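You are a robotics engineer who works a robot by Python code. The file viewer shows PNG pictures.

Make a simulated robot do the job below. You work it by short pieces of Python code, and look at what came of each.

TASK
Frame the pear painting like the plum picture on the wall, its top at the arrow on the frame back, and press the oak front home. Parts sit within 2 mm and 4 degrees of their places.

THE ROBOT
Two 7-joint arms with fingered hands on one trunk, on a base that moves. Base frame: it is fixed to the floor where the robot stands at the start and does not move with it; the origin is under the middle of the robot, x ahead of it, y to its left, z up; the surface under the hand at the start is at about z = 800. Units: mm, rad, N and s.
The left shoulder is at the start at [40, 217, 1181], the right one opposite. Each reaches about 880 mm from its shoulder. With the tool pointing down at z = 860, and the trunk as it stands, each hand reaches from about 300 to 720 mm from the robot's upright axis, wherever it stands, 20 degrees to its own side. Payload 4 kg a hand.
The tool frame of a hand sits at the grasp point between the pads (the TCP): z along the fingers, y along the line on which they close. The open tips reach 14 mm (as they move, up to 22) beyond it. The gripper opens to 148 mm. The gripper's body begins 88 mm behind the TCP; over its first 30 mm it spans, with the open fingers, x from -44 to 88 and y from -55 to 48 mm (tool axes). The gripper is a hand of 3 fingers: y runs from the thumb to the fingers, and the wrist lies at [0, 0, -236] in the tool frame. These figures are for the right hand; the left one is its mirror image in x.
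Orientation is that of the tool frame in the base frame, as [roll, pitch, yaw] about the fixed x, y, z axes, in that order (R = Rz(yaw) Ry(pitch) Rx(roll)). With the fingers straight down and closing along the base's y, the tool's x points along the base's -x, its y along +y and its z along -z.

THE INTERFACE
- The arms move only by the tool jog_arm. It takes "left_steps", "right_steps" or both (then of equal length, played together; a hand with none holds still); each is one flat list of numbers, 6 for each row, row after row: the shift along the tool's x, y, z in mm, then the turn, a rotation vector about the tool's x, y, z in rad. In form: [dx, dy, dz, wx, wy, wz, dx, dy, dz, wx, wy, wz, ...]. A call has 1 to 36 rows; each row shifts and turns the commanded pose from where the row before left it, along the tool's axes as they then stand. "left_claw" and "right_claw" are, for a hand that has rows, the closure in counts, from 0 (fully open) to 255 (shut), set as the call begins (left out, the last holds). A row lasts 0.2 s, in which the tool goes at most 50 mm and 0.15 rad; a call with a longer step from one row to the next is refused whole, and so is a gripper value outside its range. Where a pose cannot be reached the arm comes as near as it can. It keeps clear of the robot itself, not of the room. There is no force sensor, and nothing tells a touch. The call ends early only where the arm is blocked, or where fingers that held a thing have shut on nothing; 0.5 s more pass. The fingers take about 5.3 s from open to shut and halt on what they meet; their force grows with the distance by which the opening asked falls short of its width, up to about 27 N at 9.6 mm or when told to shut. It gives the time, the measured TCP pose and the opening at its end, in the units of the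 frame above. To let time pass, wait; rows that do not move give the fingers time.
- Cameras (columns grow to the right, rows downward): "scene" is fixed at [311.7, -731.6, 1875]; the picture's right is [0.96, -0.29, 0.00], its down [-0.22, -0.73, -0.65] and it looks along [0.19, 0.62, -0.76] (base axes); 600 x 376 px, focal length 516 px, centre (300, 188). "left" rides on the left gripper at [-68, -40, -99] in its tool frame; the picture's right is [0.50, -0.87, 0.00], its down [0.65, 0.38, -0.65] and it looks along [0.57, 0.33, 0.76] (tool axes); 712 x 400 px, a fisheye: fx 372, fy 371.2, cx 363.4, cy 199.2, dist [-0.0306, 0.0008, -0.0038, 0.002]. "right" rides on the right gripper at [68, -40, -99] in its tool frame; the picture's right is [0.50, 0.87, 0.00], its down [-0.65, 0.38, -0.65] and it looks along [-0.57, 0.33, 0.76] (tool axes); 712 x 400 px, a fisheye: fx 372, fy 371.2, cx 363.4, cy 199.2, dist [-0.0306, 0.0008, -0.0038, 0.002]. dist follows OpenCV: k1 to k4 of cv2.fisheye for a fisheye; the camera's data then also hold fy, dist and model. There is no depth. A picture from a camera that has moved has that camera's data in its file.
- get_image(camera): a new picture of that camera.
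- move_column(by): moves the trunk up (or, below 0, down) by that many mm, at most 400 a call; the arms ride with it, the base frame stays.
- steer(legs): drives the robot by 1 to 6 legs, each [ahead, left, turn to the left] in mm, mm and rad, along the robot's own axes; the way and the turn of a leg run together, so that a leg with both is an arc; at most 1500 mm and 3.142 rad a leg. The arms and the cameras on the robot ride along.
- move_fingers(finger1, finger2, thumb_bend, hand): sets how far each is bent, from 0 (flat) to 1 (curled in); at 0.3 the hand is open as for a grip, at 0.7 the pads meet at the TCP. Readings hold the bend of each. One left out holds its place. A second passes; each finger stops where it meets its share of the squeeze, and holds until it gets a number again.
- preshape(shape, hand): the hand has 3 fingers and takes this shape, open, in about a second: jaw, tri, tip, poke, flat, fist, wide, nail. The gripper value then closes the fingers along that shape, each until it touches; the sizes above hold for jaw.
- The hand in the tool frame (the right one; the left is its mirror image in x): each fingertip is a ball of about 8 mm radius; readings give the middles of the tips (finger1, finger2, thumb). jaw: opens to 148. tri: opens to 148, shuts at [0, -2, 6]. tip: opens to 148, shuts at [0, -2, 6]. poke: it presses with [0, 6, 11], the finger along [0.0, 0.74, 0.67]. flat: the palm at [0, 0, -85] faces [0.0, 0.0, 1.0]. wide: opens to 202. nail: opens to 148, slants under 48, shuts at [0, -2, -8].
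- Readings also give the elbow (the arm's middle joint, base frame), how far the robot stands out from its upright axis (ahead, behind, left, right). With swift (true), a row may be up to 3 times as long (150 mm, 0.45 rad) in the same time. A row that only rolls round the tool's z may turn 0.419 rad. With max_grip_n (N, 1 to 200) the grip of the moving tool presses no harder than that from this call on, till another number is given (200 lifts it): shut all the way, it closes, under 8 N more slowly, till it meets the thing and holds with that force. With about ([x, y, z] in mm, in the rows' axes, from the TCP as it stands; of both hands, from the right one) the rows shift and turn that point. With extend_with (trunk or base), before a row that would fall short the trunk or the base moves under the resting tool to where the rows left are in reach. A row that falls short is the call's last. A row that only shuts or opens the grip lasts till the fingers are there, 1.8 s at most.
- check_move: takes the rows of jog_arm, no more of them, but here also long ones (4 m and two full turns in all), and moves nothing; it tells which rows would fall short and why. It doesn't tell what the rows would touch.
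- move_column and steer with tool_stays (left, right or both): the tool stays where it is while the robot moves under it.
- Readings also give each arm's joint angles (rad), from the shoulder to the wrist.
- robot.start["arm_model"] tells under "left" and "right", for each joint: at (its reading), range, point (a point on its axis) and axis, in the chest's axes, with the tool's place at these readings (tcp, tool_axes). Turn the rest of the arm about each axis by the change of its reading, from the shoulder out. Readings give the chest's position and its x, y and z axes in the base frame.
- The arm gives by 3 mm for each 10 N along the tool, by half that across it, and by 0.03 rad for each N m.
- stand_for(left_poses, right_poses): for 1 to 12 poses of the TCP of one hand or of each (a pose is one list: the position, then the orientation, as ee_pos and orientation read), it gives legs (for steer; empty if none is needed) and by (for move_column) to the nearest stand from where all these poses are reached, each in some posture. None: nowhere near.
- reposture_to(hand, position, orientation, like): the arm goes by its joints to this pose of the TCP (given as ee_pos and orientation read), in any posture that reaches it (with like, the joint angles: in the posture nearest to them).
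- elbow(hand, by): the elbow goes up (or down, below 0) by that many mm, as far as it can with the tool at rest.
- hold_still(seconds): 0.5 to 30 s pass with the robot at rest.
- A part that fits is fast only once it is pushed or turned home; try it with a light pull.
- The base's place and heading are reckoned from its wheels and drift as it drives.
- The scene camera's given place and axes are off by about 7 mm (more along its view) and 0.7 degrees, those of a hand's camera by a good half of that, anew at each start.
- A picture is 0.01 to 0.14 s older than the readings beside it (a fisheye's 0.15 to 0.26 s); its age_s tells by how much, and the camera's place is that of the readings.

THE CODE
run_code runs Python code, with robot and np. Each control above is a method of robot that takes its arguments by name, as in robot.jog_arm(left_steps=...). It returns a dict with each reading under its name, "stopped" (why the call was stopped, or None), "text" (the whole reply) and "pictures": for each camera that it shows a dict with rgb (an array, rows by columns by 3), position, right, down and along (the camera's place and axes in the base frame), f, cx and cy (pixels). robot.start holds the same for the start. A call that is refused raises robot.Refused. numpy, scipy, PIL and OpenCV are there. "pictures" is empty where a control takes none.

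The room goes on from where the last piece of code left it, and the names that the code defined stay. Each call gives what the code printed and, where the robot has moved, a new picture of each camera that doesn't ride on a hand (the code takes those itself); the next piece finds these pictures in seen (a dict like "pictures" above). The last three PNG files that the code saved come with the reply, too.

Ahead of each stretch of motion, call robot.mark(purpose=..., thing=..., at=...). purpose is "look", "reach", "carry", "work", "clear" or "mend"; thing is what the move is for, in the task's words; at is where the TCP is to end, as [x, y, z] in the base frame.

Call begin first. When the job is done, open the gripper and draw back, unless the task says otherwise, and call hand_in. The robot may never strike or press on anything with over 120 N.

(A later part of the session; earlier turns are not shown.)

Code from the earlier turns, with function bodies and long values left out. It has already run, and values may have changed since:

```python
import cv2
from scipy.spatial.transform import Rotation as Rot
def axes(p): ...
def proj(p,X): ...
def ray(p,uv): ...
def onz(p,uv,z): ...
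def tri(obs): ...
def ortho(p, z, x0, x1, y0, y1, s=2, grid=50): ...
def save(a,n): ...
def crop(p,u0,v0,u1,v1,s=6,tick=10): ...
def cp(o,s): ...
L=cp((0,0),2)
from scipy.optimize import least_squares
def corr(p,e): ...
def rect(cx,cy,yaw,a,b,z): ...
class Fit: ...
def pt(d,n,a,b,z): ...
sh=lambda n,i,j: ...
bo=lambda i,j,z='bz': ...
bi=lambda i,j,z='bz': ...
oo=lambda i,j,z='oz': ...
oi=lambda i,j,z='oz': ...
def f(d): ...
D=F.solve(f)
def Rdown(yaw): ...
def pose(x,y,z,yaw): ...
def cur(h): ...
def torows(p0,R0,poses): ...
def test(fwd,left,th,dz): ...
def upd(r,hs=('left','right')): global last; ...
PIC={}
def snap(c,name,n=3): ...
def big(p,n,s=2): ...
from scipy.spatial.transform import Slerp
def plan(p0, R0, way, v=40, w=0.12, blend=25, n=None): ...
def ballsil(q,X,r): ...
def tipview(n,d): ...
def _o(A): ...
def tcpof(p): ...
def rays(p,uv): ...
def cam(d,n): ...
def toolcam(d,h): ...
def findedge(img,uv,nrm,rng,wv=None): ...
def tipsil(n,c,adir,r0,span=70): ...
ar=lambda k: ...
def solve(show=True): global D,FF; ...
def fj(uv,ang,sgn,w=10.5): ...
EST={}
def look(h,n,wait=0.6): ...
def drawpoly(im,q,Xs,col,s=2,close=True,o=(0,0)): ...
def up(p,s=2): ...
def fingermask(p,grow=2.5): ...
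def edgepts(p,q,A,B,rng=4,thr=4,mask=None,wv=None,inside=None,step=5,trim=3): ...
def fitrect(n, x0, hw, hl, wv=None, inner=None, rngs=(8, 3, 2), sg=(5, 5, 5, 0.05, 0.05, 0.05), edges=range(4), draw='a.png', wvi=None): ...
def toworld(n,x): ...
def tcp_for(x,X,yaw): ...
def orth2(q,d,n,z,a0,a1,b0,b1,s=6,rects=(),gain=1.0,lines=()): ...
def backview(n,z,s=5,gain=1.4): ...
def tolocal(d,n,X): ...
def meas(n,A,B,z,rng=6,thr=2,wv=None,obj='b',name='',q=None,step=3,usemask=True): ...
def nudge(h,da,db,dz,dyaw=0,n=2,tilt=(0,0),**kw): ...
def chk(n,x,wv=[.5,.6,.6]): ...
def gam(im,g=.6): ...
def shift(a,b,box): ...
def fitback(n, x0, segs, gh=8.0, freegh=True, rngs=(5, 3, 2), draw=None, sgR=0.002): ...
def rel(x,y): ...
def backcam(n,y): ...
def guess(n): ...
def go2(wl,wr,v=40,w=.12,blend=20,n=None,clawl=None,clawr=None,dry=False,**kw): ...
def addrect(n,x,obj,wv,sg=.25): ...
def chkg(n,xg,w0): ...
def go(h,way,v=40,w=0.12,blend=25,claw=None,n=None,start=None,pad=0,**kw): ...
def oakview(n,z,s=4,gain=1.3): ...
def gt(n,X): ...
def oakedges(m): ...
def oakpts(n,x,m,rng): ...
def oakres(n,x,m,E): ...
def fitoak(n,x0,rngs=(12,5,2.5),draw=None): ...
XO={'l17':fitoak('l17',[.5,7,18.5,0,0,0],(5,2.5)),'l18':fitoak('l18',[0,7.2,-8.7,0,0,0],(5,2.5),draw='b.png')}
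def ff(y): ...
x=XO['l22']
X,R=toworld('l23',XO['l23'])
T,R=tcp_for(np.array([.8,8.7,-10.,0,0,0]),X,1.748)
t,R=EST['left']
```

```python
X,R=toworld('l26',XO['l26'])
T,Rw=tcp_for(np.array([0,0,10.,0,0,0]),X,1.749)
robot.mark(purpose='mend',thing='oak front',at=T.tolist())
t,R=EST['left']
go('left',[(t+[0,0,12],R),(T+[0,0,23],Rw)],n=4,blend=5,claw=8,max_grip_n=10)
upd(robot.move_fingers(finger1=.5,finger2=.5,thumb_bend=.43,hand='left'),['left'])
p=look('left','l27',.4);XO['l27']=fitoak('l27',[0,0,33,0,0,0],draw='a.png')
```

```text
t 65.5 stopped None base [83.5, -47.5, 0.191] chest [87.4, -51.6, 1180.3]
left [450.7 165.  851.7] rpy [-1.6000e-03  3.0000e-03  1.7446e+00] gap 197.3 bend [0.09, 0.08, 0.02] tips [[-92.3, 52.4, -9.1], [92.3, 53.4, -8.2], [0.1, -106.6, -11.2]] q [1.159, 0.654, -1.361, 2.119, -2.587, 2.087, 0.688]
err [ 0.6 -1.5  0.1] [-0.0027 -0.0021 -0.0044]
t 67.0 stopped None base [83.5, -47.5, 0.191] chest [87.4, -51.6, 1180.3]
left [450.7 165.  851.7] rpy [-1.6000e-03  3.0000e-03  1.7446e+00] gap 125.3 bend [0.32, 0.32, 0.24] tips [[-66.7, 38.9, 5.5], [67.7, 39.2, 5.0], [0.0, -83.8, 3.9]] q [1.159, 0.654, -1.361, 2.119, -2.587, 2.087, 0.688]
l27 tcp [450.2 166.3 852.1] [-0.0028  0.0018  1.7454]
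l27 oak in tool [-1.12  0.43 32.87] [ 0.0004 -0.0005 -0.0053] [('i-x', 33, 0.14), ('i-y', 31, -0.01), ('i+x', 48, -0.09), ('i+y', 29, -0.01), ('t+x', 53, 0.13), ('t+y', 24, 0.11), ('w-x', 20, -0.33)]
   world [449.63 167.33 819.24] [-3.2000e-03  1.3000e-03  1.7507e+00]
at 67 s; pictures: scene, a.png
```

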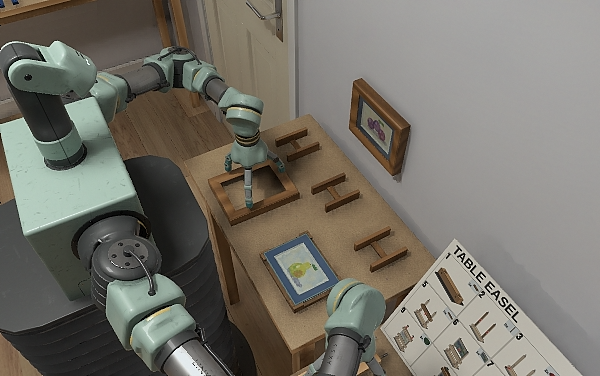

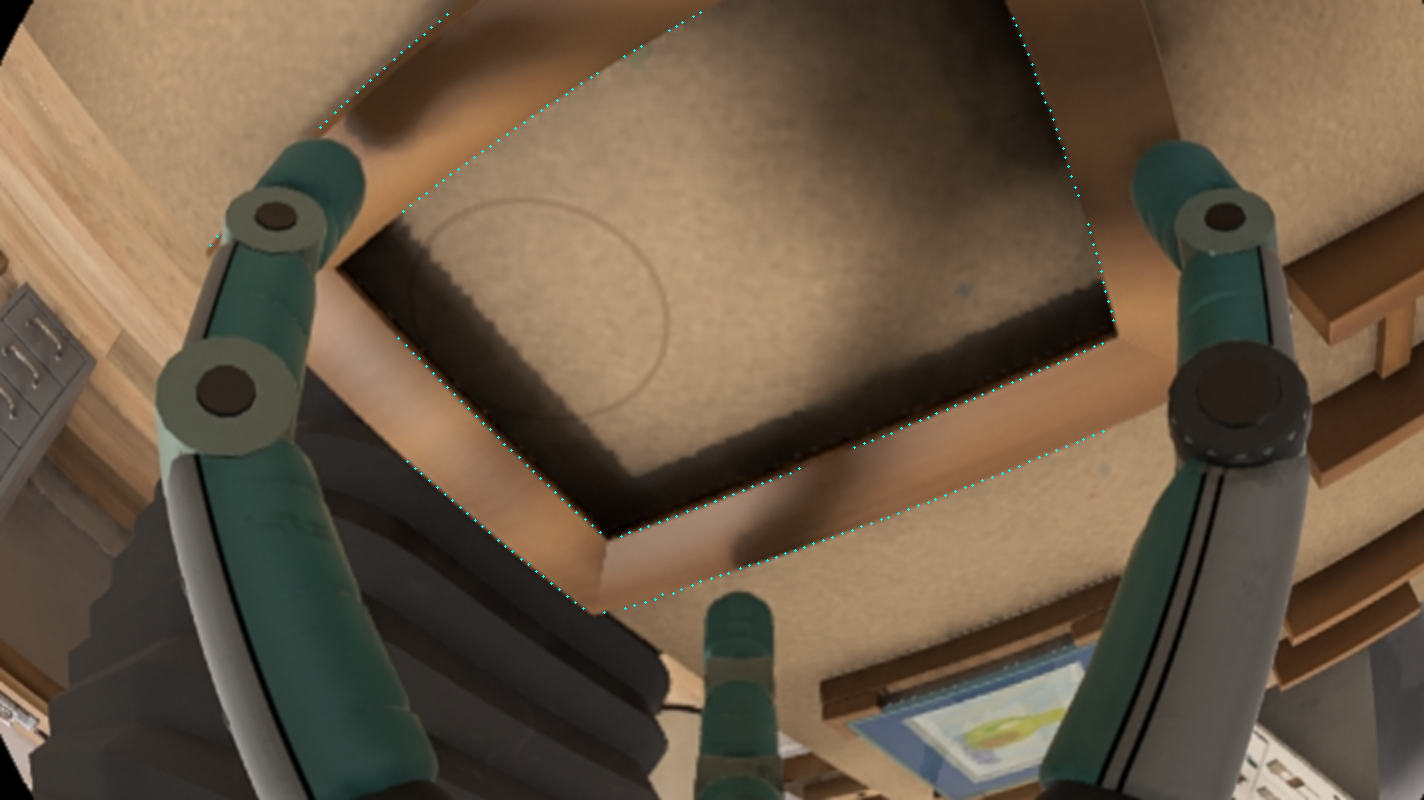

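```python
upd(robot.hold_still(seconds=1.0),['left'])
```

```text
t 68.0 stopped None base [83.5, -47.5, 0.191] chest [87.4, -51.6, 1180.3]
left [450.7 165.  851.7] rpy [-1.6000e-03  3.0000e-03  1.7446e+00] gap 99.9 bend [0.43, 0.41, 0.34] tips [[-48.4, 27.7, 8.8], [52.4, 30.4, 9.6], [-0.4, -76.2, 7.4]] q [1.159, 0.654, -1.361, 2.119, -2.587, 2.087, 0.688]
at 68 s; pictures: scene
```

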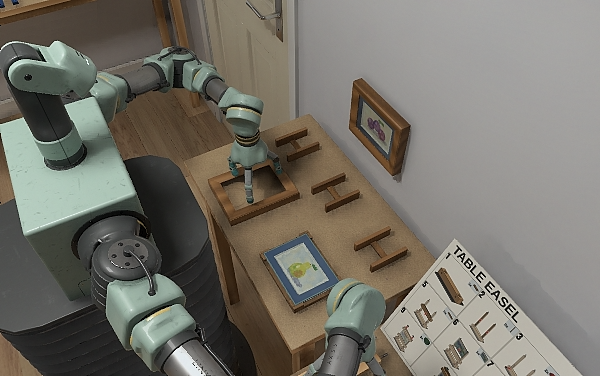

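```python
upd(robot.hold_still(seconds=1.0),['left'])
p=look('left','l28',.5);save(up(p),'a.png')
```

```text
t 69.0 stopped None base [83.5, -47.5, 0.191] chest [87.4, -51.6, 1180.3]
left [450.7 165.  851.7] rpy [-1.6000e-03  3.0000e-03  1.7446e+00] gap 82.8 bend [0.48, 0.46, 0.43] tips [[-41.1, 24.5, 6.7], [44.7, 26.4, 8.6], [0.3, -64.3, 7.7]] q [1.159, 0.654, -1.361, 2.119, -2.587, 2.087, 0.688]
l28 tcp [450.1 166.5 852.1] [-2.8000e-03  1.7000e-03  1.7455e+00]
at 69 s; pictures: scene, a.png
```

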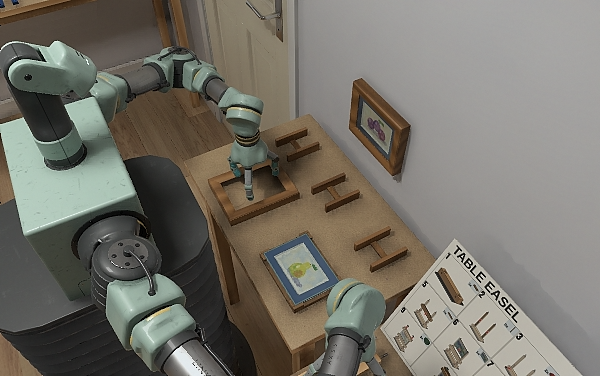

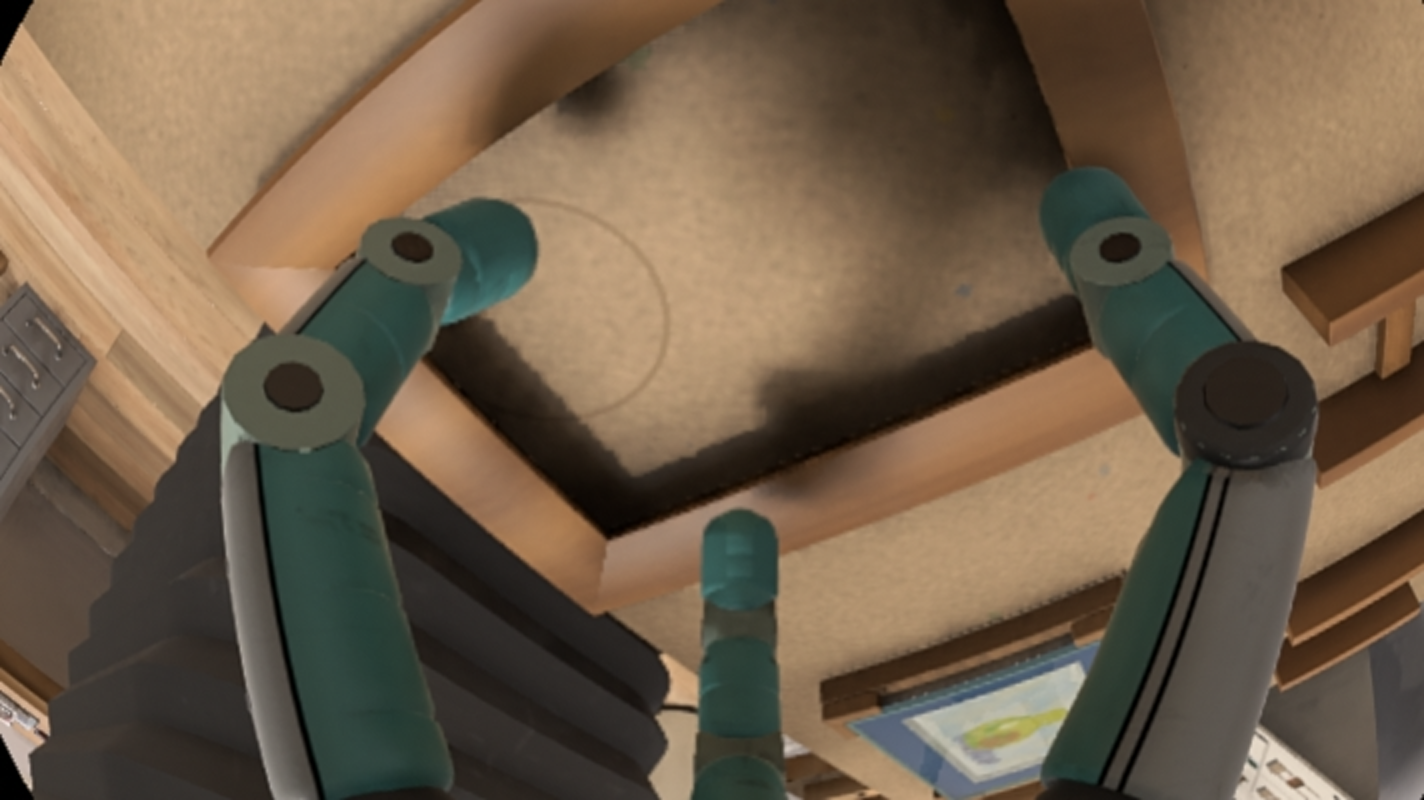

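```python
q=toolcam(D,'left')
def fjl(uv,ang,sgn,w=10.0):
    e=np.array([np.cos(ang),np.sin(ang),0]);n=np.array([-e[1],e[0],0])*sgn;d=ray(q,uv)
    t=(w-q['position']@n)/(d@n);X=q['position']+t*d;return np.array([X@e,X[2]])
def fang(nm,a,b,c,d_):
    tp=PIC[nm]['tips'];o=[]
    for k,ang,sg,u1,u2 in[(0,5*np.pi/6,1,a,b),(2,-np.pi/2,-1,c,d_)]:
        j3=fjl(L(*u1),ang,sg);j2=fjl(L(*u2),ang,sg);t=np.array([np.hypot(*tp[k,:2]),tp[k,2]])
        o+=[t.round(1),j3.round(1),j2.round(1),'distal %.0f (len %.0f) mid %.0f (len %.0f)|'%(np.degrees(np.arctan2(*(t-j3))),np.linalg.norm(t-j3),np.degrees(np.arctan2(*(j3-j2))),np.linalg.norm(j2-j3))]
    print(nm,*o)
fang('l1',(296,215),(259,388),(1191,219),(1224,389))
fang('l11',(318,211),(251,384),(1183,224),(1243,391))
fang('l18',(138,217),(154,406),(1379,230),(1331,410))
fang('l21',(192,212),(177,399),(1306,219),(1293,401))
fang('l26',(210,204),(213,389),(1314,219),(1281,398))
fang('l28',(411,246),(293,387),(1120,246),(1244,392))
```

```text
l1 [81.4  5.6] [ 76.7 -16.3] [ 65.4 -46.8] distal 12 (len 22) mid 20 (len 32)| [82.7  6.3] [ 77.1 -16.8] [ 65.5 -46.4] distal 14 (len 24) mid 21 (len 32)|
l11 [72.7  6.1] [ 74.4 -13.4] [ 66.5 -46.7] distal -5 (len 20) mid 13 (len 34)| [78.5  5.9] [ 75.5 -17.1] [ 67.3 -47.8] distal 7 (len 23) mid 15 (len 32)|
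l18 [110.1 -11.9] [ 95.9 -30.2] [ 74.8 -55.1] distal 38 (len 23) mid 40 (len 33)| [107.5 -13.2] [ 99.5 -34.6] [ 75.1 -55.3] distal 21 (len 23) mid 50 (len 32)|
l21 [98.9 -3.4] [ 89.8 -24.8] [ 72.9 -53. ] distal 23 (len 23) mid 31 (len 33)| [95.2 -4. ] [ 91.5 -26.7] [ 71.8 -52. ] distal 9 (len 23) mid 38 (len 32)|
l26 [100.4  -3.2] [ 88.6 -21.7] [ 70.  -49.6] distal 32 (len 22) mid 34 (len 34)| [102.2  -6.1] [ 92.5 -27.4] [ 70.8 -50.9] distal 24 (len 23) mid 43 (len 32)|
l28 [47.8  6.7] [ 59.4 -12.2] [ 62.  -44.6] distal -31 (len 22) mid -5 (len 33)| [64.3  7.7] [ 65.4 -15.9] [ 67.3 -48. ] distal -3 (len 24) mid -3 (len 32)|
at 69 s; pictures: none, as the robot has not moved
```

```python
upd(robot.jog_arm(left_steps=[0]*6,left_claw=152),['left'])
p=look('left','l29',.6);save(up(p),'a.png')
```

```text
t 70.3 stopped None base [83.5, -47.5, 0.191] chest [87.4, -51.6, 1180.3]
left [450.7 165.  851.7] rpy [-1.6000e-03  3.0000e-03  1.7446e+00] gap 80.8 bend [0.48, 0.48, 0.48] tips [[-42.2, 24.3, 6.4], [42.4, 23.9, 6.1], [-0.2, -48.7, 5.9]] q [1.159, 0.654, -1.361, 2.119, -2.587, 2.087, 0.688]
l29 tcp [450.2 166.5 852.1] [-2.8000e-03  1.7000e-03  1.7455e+00]
at 70 s; pictures: scene, a.png
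```

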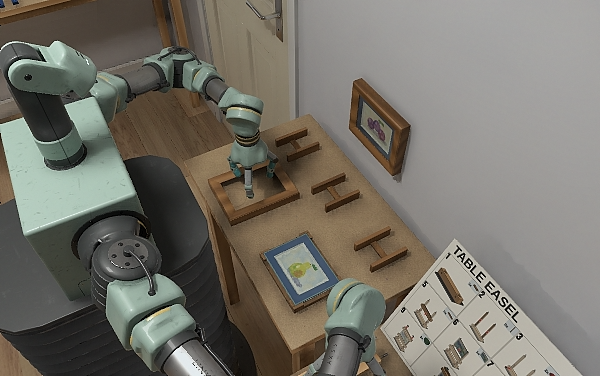

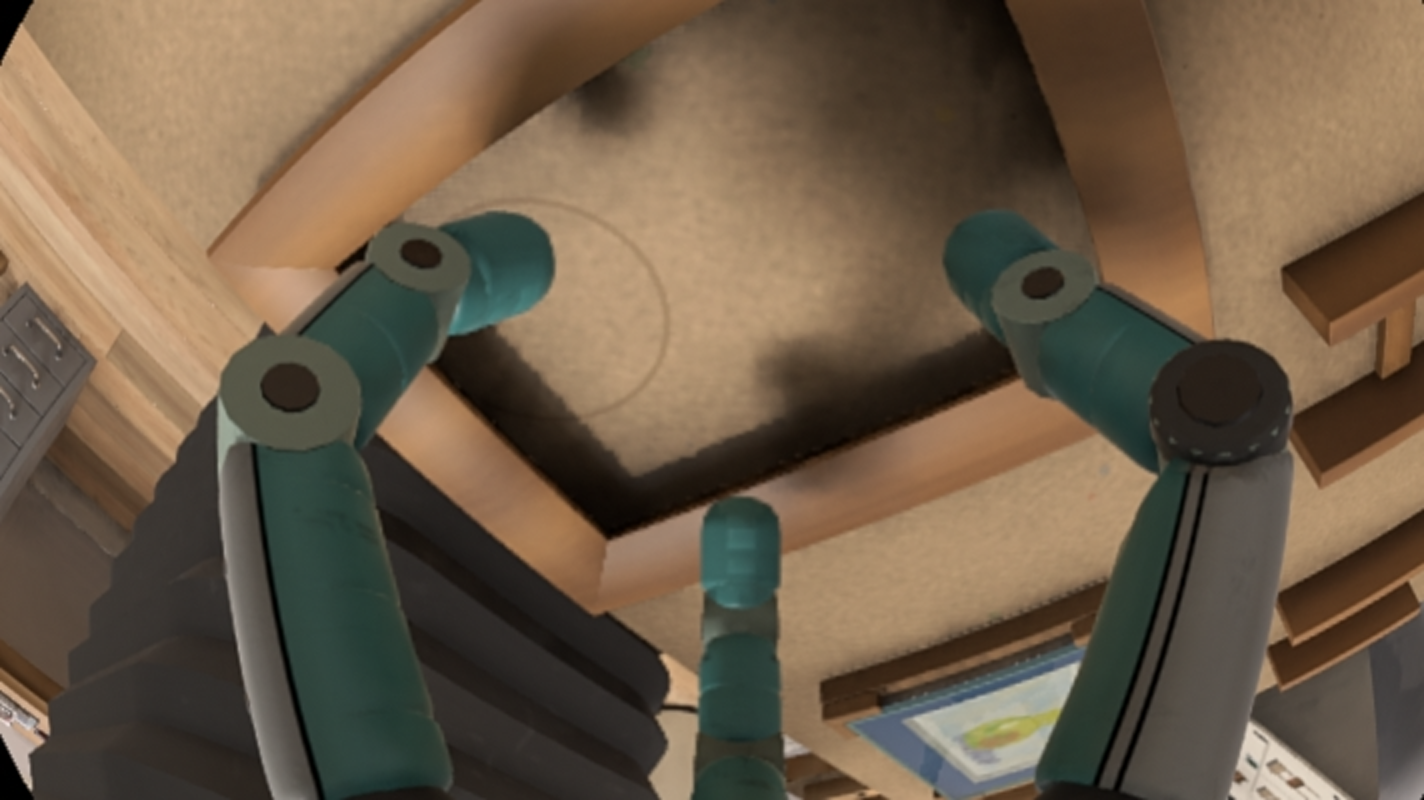

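```python
X,R=toworld('l27',XO['l27']);X=np.array([449.9,166.8,819.0])
T,Rw=tcp_for(np.array([0.3,80.5,3.0,0,0,0]),X,1.7505)
# the way to the back, tested first
T2,R2=tcp_for(np.array([0,80.5,3,0,0,0]),pt(D,'b',0,0,835),D['ba']+np.pi)
print(robot.check_move(left_steps=torows(*EST['left'],[(T,Rw),(T+[0,0,50],Rw),(T2+[0,0,30],R2),(T2,R2)]))['text'][:200])
robot.mark(purpose='mend',thing='oak front',at=T.tolist())
go('left',[(T+[0,0,27],Rw),(T,Rw)],v=26,blend=8,claw=176,pad=1)
p=look('left','l30',.5);save(up(p),'b.png')
def fingermask(p,grow=2.5):
    q=toolcam(D,p['cam']);m=np.zeros(p['rgb'].shape[:2],np.uint8);Rs=[8,26,48,64,82,91,109]
    for t in p['tips']:
        R_=np.hypot(t[0],t[1]);e=np.array([t[0],t[1],0])/R_
        j3=(np.interp(R_,Rs,[22,40,58.5,68,76.3,84,97]),np.interp(R_,Rs,[-12,-12,-13,-16,-17.4,-22.4,-33]));j2=(np.interp(R_,Rs,[39,52,63,67,65,69,75]),np.interp(R_,Rs,[-39,-41,-45,-48,-47,-50,-55.4]))
        ch=[(t,9),(e*j3[0]+[0,0,j3[1]],12),(e*j2[0]+[0,0,j2[1]],14),(e*33+[0,0,-95],12)]
        for (a,ra),(b,rb) in zip(ch[:-1],ch[1:]):
            for s in np.linspace(0,1,8):
                cv2.fillConvexPoly(m,np.clip(ballsil(q,a*(1-s)+b*s,ra*(1-s)+rb*s+grow),-3000,3000).astype(np.int32),1)
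    return m
XO['l30']=fitoak('l30',[0,80.5,3,0,0,0],draw='a.png')
```

```text
every row is in reach
left fingertips at the last pose, as now bent (base frame): [[445.0, -68.0, 832.0], [527.0, -51.0, 832.0], [471.0, 12.0, 832.0]]
t 72.2 stopped None base [83.5, -47.5, 0.191] chest [87.6, -51.6, 1180.3]
left [529.6 180.2 823.2] rpy [6.0000e-04 2.0000e-03 1.7546e+00] gap 61.7 bend [0.53, 0.53, 0.53] tips [[-32.6, 19.5, 6.2], [34.0, 20.4, 5.9], [-0.7, -39.3, 5.7]] q [1.169, 0.576, -1.374, 1.768, -2.545, 1.958, 0.51]
err [ 0.5 -1.3  1.2] [-0.0021  0.0002  0.0041]
l30 tcp [528.5 182.9 822.6] [-1.7000e-03  9.0000e-04  1.7541e+00]
l30 oak in tool [ 0.99 81.05  5.08] [ 0.002  -0.0014  0.004 ] [('i-x', 8, 0.02), ('i-y', 46, -0.01), ('i+x', 23, 0.12), ('i+y', 5, -0.09), ('t+x', 34, -0.03), ('t+y', 17, 0.12), ('w-x', 56, -0.03)]
   world [448.97 167.13 817.38] [-3.7000e-03 -5.0000e-04  1.7502e+00]
at 72 s; pictures: scene, b.png, a.png
```

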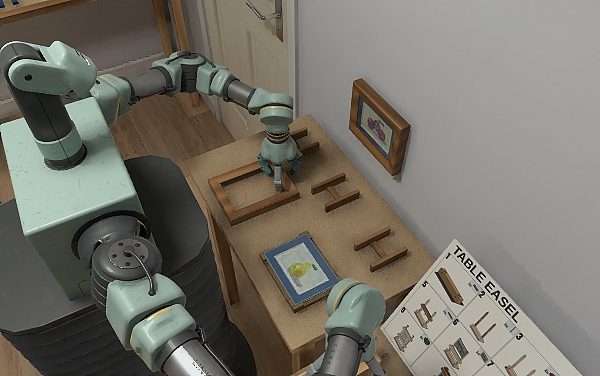

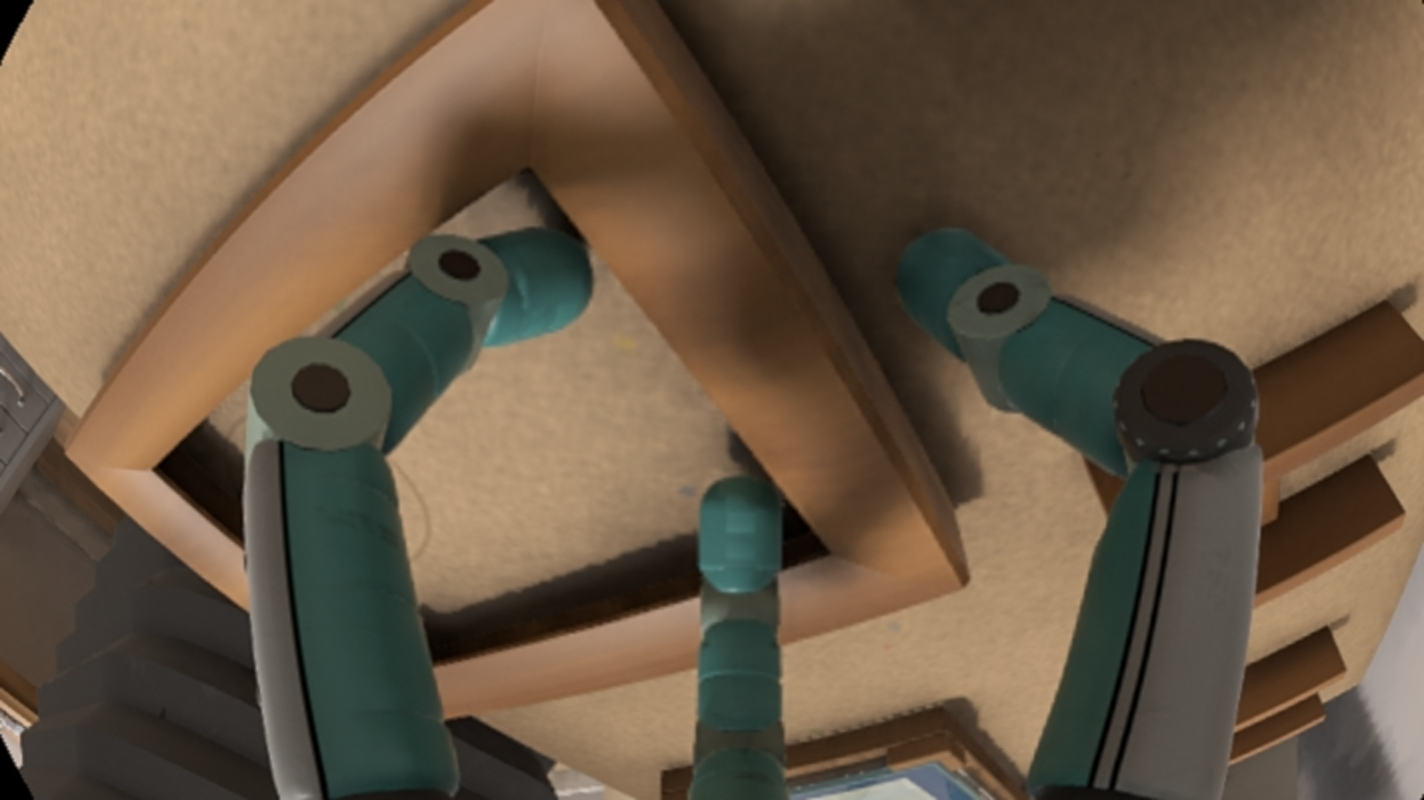

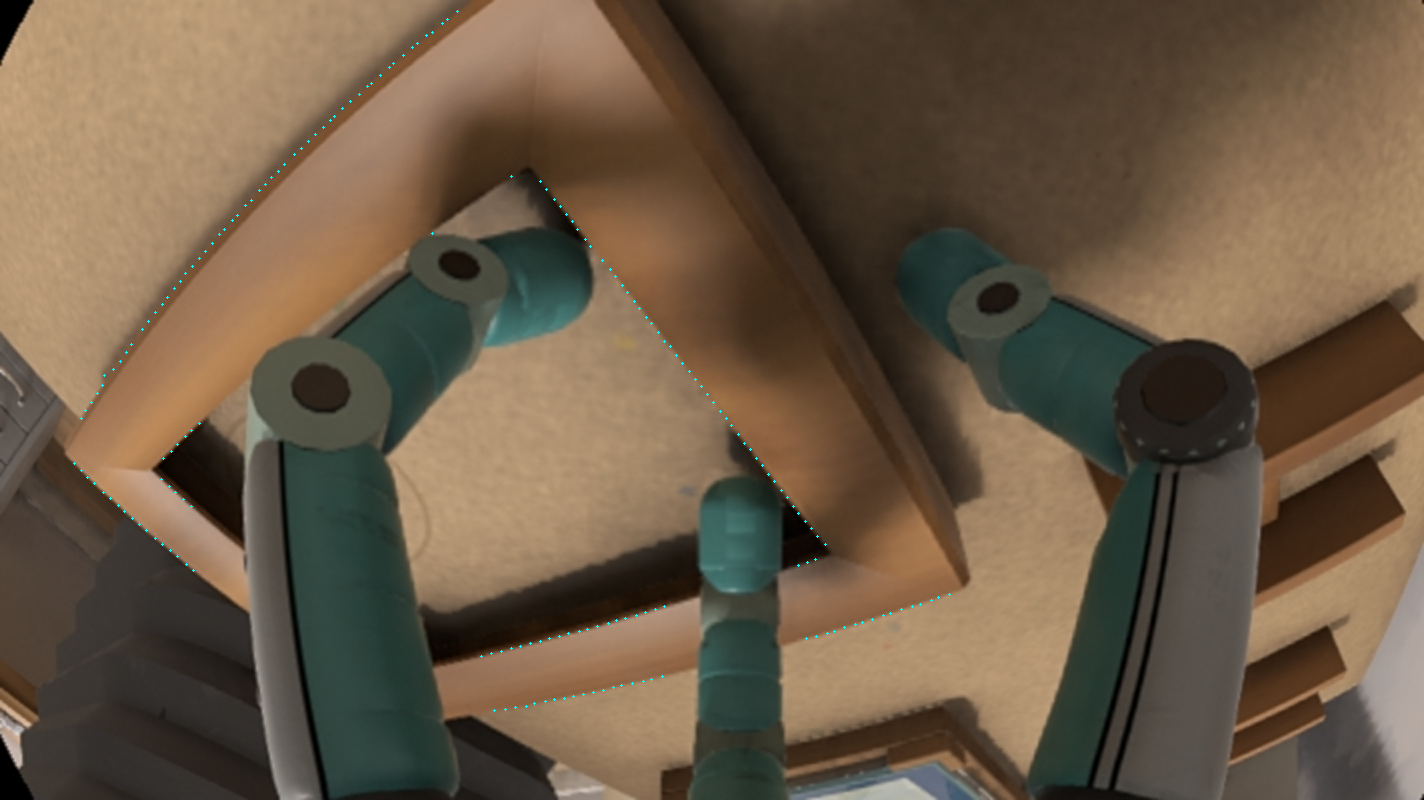

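```python
upd(robot.jog_arm(left_steps=[.7,.3,2.3,0,0,0]+[0]*6*6,left_claw=255,max_grip_n=22),['left'])
p=look('left','l31',.6);XO['l31']=fitoak('l31',[0.3,80.5,2.8,0,0,0],draw='b.png')
```

```text
t 74.3 stopped None base [83.5, -47.5, 0.191] chest [87.7, -51.6, 1180.3]
left [528.5 180.7 819.3] rpy [6.0000e-04 2.0000e-03 1.7546e+00] gap 23.9 bend [0.66, 0.65, 0.6] tips [[-11.5, 7.9, 7.8], [13.8, 8.5, 6.4], [0.0, -27.5, 6.6]] q [1.164, 0.576, -1.374, 1.768, -2.55, 1.953, 0.513]
l31 tcp [528.5 181.3 820.3] [-1.2000e-03  1.1000e-03  1.7527e+00]
l31 oak in tool [ 0.49 79.5   1.28] [-0.0016  0.0013  0.0052] [('i-x', 47, 0.13), ('i-y', 7, -0.24), ('i+x', 14, 0.07), ('i+y', 18, -0.07), ('t+x', 27, -0.07), ('t+y', 29, 0.12), ('w-x', 58, -0.09)]
   world [450.42 166.43 818.95] [4.0000e-04 2.4000e-03 1.7475e+00]
at 74 s; pictures: scene, b.png
```

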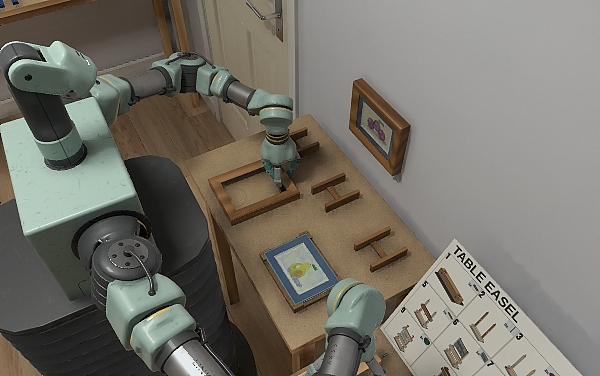

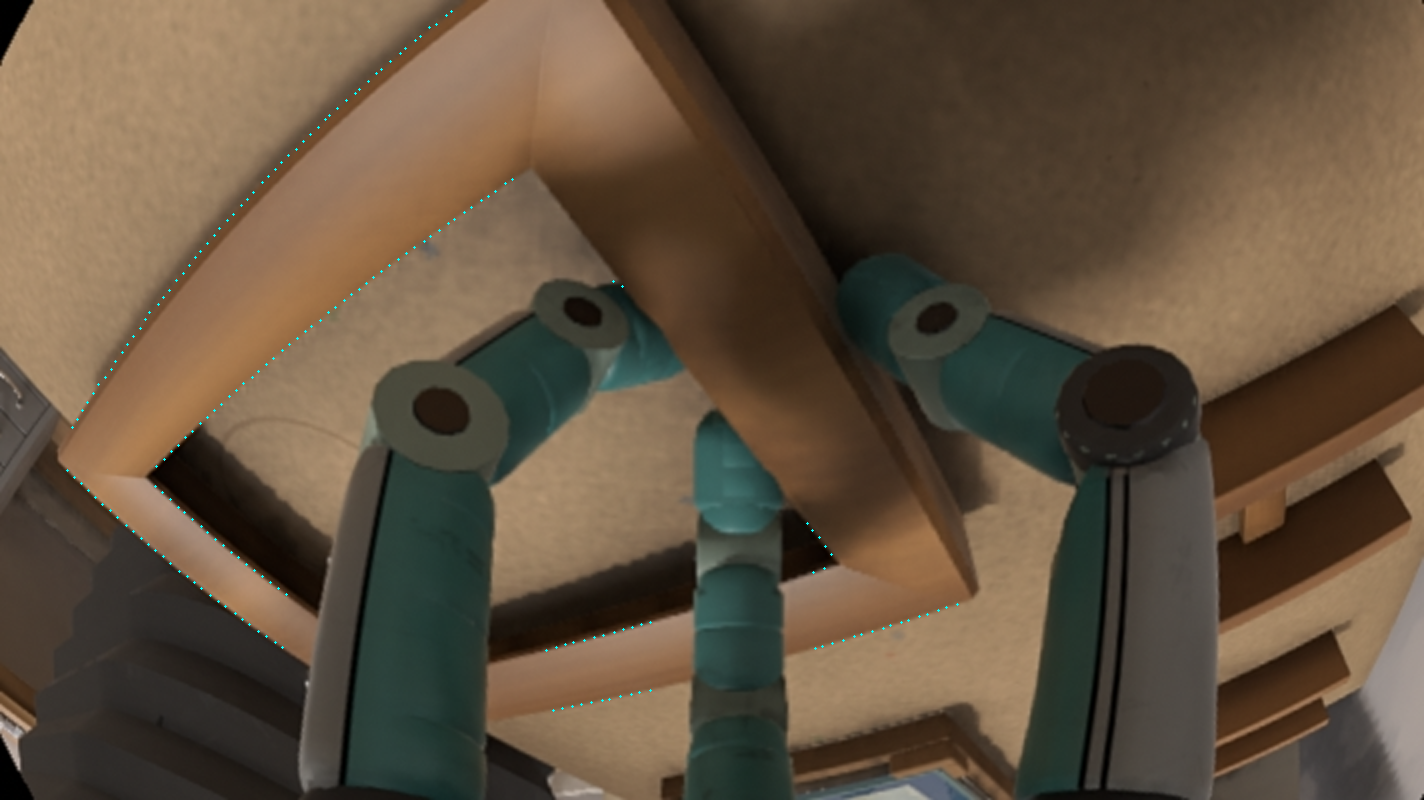

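```python
robot.mark(purpose='carry',thing='oak front',at=T2.tolist())
t,R=EST['left']
go('left',[(t+[0,0,12],R)],n=4,pad=1)
p=look('left','l32',.6);XO['l32']=fitoak('l32',XO['l31']+[0,0,3,.03,0,0],rngs=(16,8,4,2.5),draw='a.png')
```

```text
t 75.6 stopped None base [83.5, -47.5, 0.191] chest [87.7, -51.5, 1180.3]
left [529.1 181.1 832.4] rpy [ 1.6000e-03 -1.0000e-03  1.7556e+00] gap 18.0 bend [0.72, 0.71, 0.61] tips [[-3.7, 0.4, 3.5], [5.6, 1.4, 4.5], [0.3, -23.4, 3.9]] q [1.189, 0.578, -1.375, 1.778, -2.536, 1.976, 0.51]
err [ 0.6 -0.2  0.1] [0.0016 0.0031 0.0029]
l32 tcp [528.4 181.2 832.1] [ 2.6000e-03 -1.6000e-03  1.7538e+00]
l32 oak in tool [-1.37 64.92 -5.83] [ 0.078  -0.1374  0.0227] [('i-x', 7, -0.04), ('i+y', 6, -0.26), ('t+x', 6, -0.09), ('t+y', 14, -0.02), ('w-x', 60, 0.0)]
   world [464.32 170.69 838.09] [-0.0743 -0.1397  1.736 ]
at 76 s; pictures: scene, a.png
```

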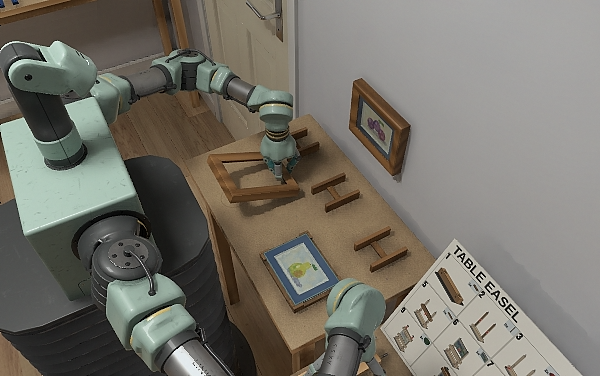

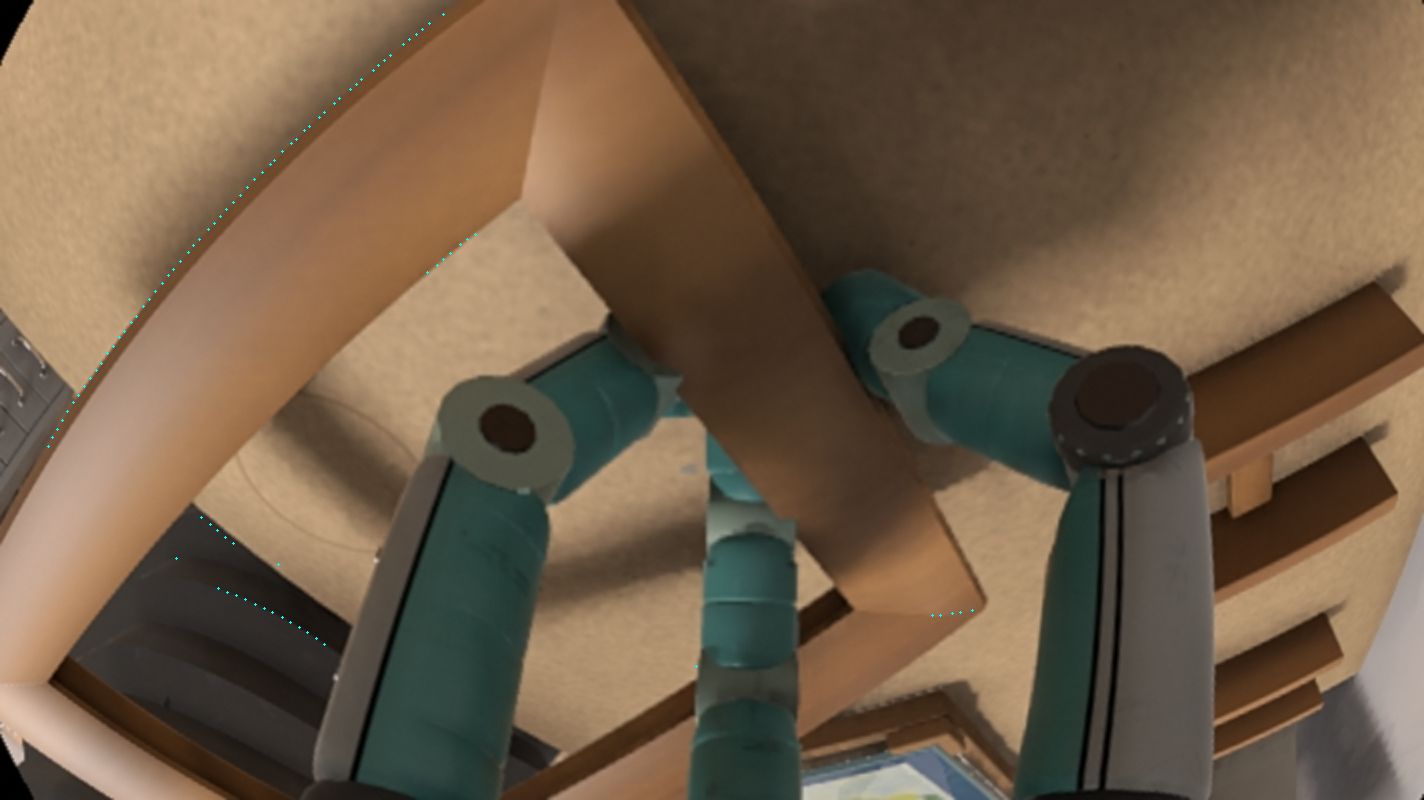

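```python
def pnp(n,pts,x0):
    q=toolcam(D,PIC[n]['cam']);A=np.array([a for a,_ in pts],float);U=np.array([L(*u) for _,u in pts])
    o=least_squares(lambda x:(proj(q,Rot.from_rotvec(x[3:]).apply(A)+x[:3])-U).ravel(),x0);print('pnp',o.x.round(3),o.fun.round(1));return o.x
x=pnp('l32',[([-53.8,-73.8,0],(521,199)),([53.8,-73.8,0],(856,610)),([-53.8,73.8,0],(47,682)),([78,-98,-5],(984,607))],[0,70,-30,-.35,0,0])
XO['l32']=fitoak('l32',x,rngs=(5,2.5),draw='a.png')
x=XO['l32'];print('tips in oak frame',Rot.from_rotvec(x[3:]).inv().apply(PIC['l32']['tips']-x[:3]).round(1))
x=XO['l31'];print('before',Rot.from_rotvec(x[3:]).inv().apply(PIC['l31']['tips']-x[:3]).round(1))
save(crop(snap('scene','s3'),190,110,330,230,s=9),'b.png')
```

```text
pnp [ 7.4200e-01  7.1697e+01 -3.9323e+01 -3.8400e-01  2.0000e-03  4.0000e-03] [ 0.1  0.1 -0.9 -0.5 -0.   0.1  0.8  0.4]
l32 oak in tool [  0.84  72.22 -39.26] [-0.3866  0.0078  0.0011] [('i-x', 65, -0.01), ('i+x', 5, 0.17), ('i+y', 18, -0.02), ('t+x', 10, -0.13), ('t+y', 10, 0.03), ('w-x', 67, -0.04)]
   world [457.64 167.15 871.53] [0.3892 0.0062 1.7542]
tips in oak frame [[  -4.8  -82.6   12.5]
 [   4.4  -82.1   13.9]
 [  -0.8 -104.8    3.9]]
before [[ -12.4  -71.5    6.4]
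 [  12.9  -71.1    5. ]
 [  -1.1 -107.     5.2]]
at 76 s; pictures: a.png, b.png
```

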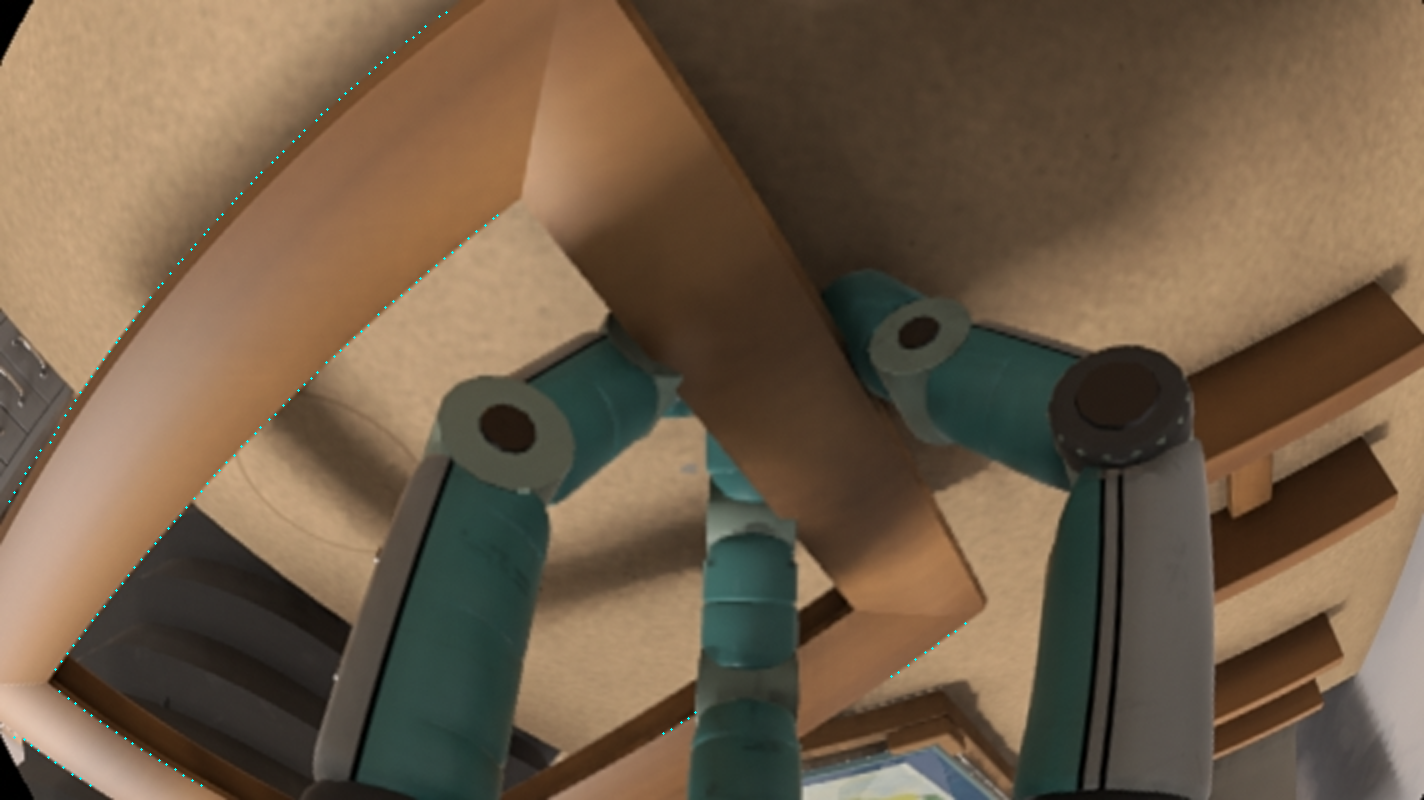

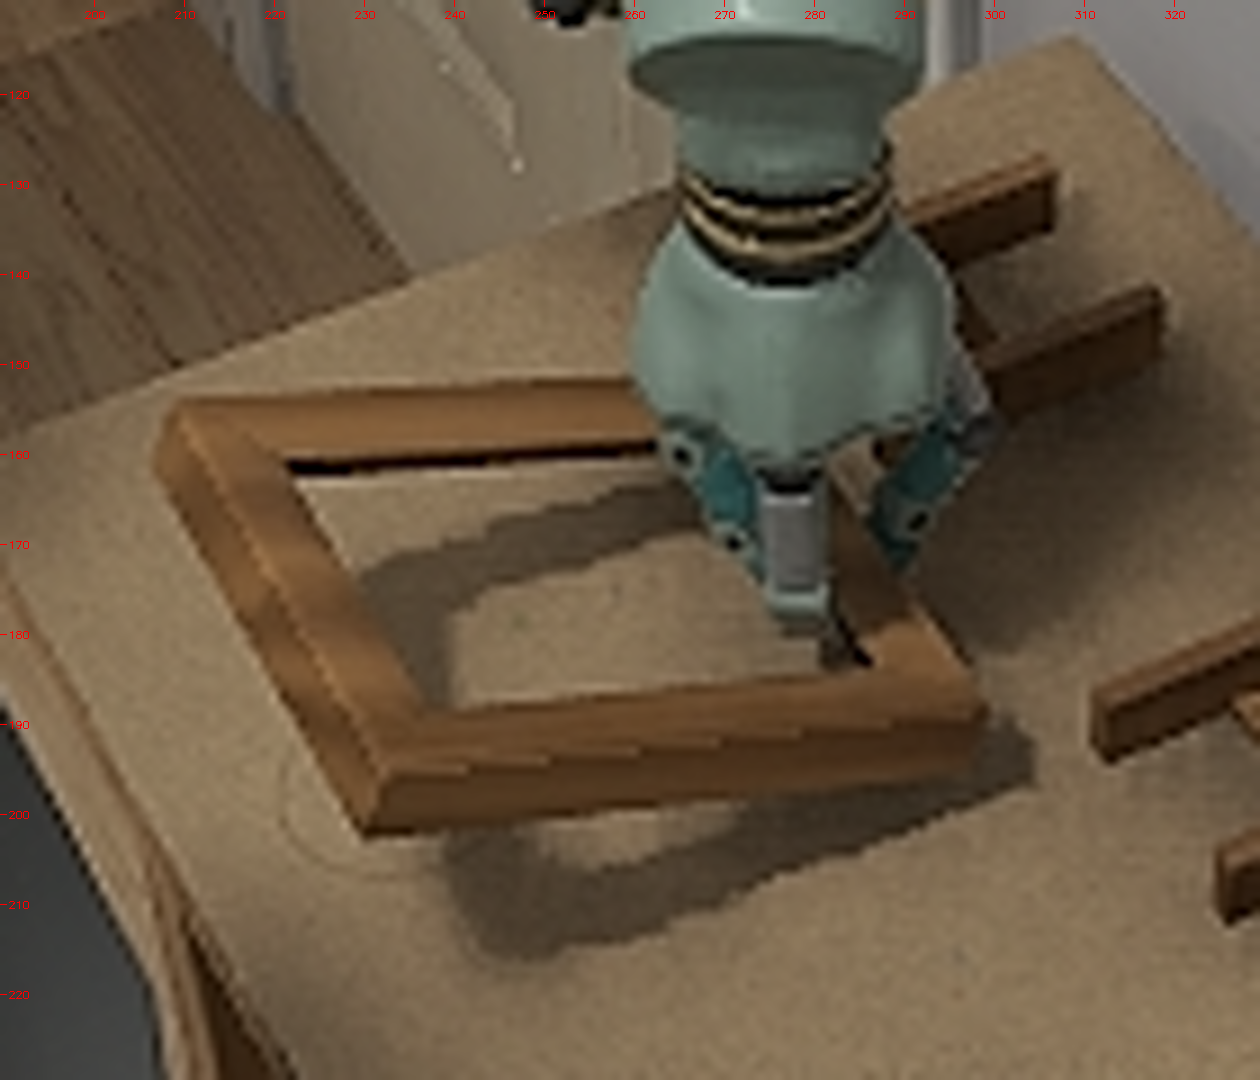

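```python
def oakcam(n,x):
    p=PIC[n];q=toolcam(D,p['cam']);q['rgb']=p['rgb'];R=Rdown(0)*Rot.from_rotvec(x[3:6]).inv()
    q['position']=R.apply(q['position']-x[:3])
    for k in('right','down','along'): q[k]=R.apply(q[k])
    return q
Z={'zx':0,'zy':0,'za':0}
def prof(n,z):
    q=oakcam(n,XO[n])
    a=orth2(q,Z,'z',z,-80,-58,-55,-10,s=4).astype(float).mean(1);b=orth2(q,Z,'z',z,-40,30,78,100,s=4).astype(float).mean(0)
    return (-58-(np.arange(len(a))+.5)/4,a),(100-(np.arange(len(b))+.5)/4,b)
import matplotlib;matplotlib.use('Agg');import matplotlib.pyplot as plt
fig,ax=plt.subplots(3,2,figsize=(13,9))
for i,n in enumerate(['l18','l23','l22']):
    for j,(s_,v_) in enumerate(prof(n,19)):
        for c,k in zip('rgb',range(3)): ax[i,j].plot(np.abs(s_),v_[:,k],c)
        ax[i,j].set_ylim(0,80 if i<2 else 150);ax[i,j].grid();ax[i,j].set_title(n)
plt.savefig('a.png')
def oakpose(a,b,z,tilt=0,dyaw=0):
    return pt(D,'b',a,b,z),Rdown(D['ba']+np.pi+dyaw)*Rot.from_rotvec([tilt,0,0])
def oakway(x,poses,k=8):
    out=[]
    for (X0,R0),(X1,R1_) in zip(poses[:-1],poses[1:]):
        sl=Slerp([0,1],Rot.concatenate([R0,R1_]))
        for s in np.linspace(0,1,k+1)[1:]:
            R=sl(s)*Rot.from_rotvec(x[3:]).inv();out.append((X0*(1-s)+X1*s-R.apply(x[:3]),R))
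    return out
x=XO['l32'];way=oakway(x,[toworld('l32',x),oakpose(0,0,862,0),oakpose(0,0,851,.05)])
for w_ in way[::2]: print(w_[0].round(0))
rows=torows(*EST['left'],plan(*EST['left'],way,26,.11,8));print(len(rows)//6)
print(robot.check_move(left_steps=rows)['text'])
print(robot.check_move(left_steps=torows(*EST['left'],way+oakway(x,[oakpose(0,0,851,.05),oakpose(0,0,830,.1)],2)))['text'])
```

```text
Traceback (most recent call last):
  File "code65", line 12, in <module>
    import matplotlib;matplotlib.use('Agg');import matplotlib.pyplot as plt
    ^^^^^^^^^^^^^^^^^
ModuleNotFoundError: No module named 'matplotlib'
at 76 s; pictures: none, as the robot has not moved
```

```python
for n in['l18','l23','l22']:
    for j,(s_,v_) in enumerate(prof(n,19)):
        s_=np.abs(s_);g=np.arange(65,72.1,.5)+20*j;i=np.argsort(s_)
        print(n,g[0],'R',np.interp(g,s_[i],v_[i,0]).round(0).astype(int).tolist(),'B',np.interp(g,s_[i],v_[i,2]).round(0).astype(int).tolist())
def oakpose(a,b,z,tilt=0,dyaw=0):
    return pt(D,'b',a,b,z),Rdown(D['ba']+np.pi+dyaw)*Rot.from_rotvec([tilt,0,0])
def oakway(x,poses,k=8):
    out=[]
    for (X0,R0),(X1,R1_) in zip(poses[:-1],poses[1:]):
        sl=Slerp([0,1],Rot.concatenate([R0,R1_]))
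        for s in np.linspace(0,1,k+1)[1:]:
            R=sl(s)*Rot.from_rotvec(x[3:]).inv();out.append((X0*(1-s)+X1*s-R.apply(x[:3]),R))
    return out
x=XO['l32'];way=oakway(x,[toworld('l32',x),oakpose(0,0,862,0),oakpose(0,0,851,.05)])
for w_ in way[::2]: print(w_[0].round(0))
rows=torows(*EST['left'],plan(*EST['left'],way,26,.11,8));print(len(rows)//6)
print(robot.check_move(left_steps=rows)['text'])
print(robot.check_move(left_steps=torows(*EST['left'],way+oakway(x,[oakpose(0,0,851,.05),oakpose(0,0,830,.1)],2)))['text'])
```

```text
l18 65.0 R [181, 181, 181, 181, 181, 181, 181, 181, 181, 181, 181, 181, 181, 181, 180] B [114, 114, 114, 114, 114, 114, 114, 114, 114, 114, 114, 114, 114, 114, 114]
l18 85.0 R [46, 47, 48, 48, 49, 49, 49, 49, 49, 49, 48, 48, 48, 48, 48] B [39, 41, 42, 43, 44, 44, 44, 44, 45, 45, 45, 45, 45, 45, 45]
l23 65.0 R [184, 185, 185, 186, 186, 186, 186, 185, 185, 185, 185, 186, 186, 186, 186] B [116, 117, 117, 117, 117, 117, 117, 117, 117, 117, 117, 117, 117, 117, 118]
l23 85.0 R [49, 50, 50, 50, 51, 51, 51, 51, 52, 52, 52, 52, 52, 52, 52] B [41, 42, 42, 43, 44, 44, 44, 45, 45, 45, 46, 46, 46, 46, 46]
l22 65.0 R [167, 167, 167, 166, 166, 166, 166, 165, 165, 165, 164, 163, 163, 163, 162] B [105, 104, 104, 104, 104, 104, 104, 104, 103, 103, 103, 102, 102, 102, 101]
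l22 85.0 R [45, 45, 46, 46, 46, 46, 46, 46, 45, 45, 45, 45, 45, 45, 45] B [40, 40, 41, 41, 41, 42, 42, 42, 42, 42, 42, 42, 42, 42, 42]
[530. 161. 834.]
[525. 118. 839.]
[510.  66. 845.]
[490.   2. 851.]
[479. -35. 852.]
[479. -34. 850.]
[479. -34. 849.]
[479. -34. 847.]
18
every row is in reach
left fingertips at the last pose, as now bent (base frame): [[475.0, -35.0, 841.0], [485.0, -33.0, 841.0], [475.0, -13.0, 852.0]]
every row is in reach
left fingertips at the last pose, as now bent (base frame): [[475.0, -34.0, 825.0], [485.0, -32.0, 825.0], [475.0, -13.0, 836.0]]
at 76 s; pictures: scene
```

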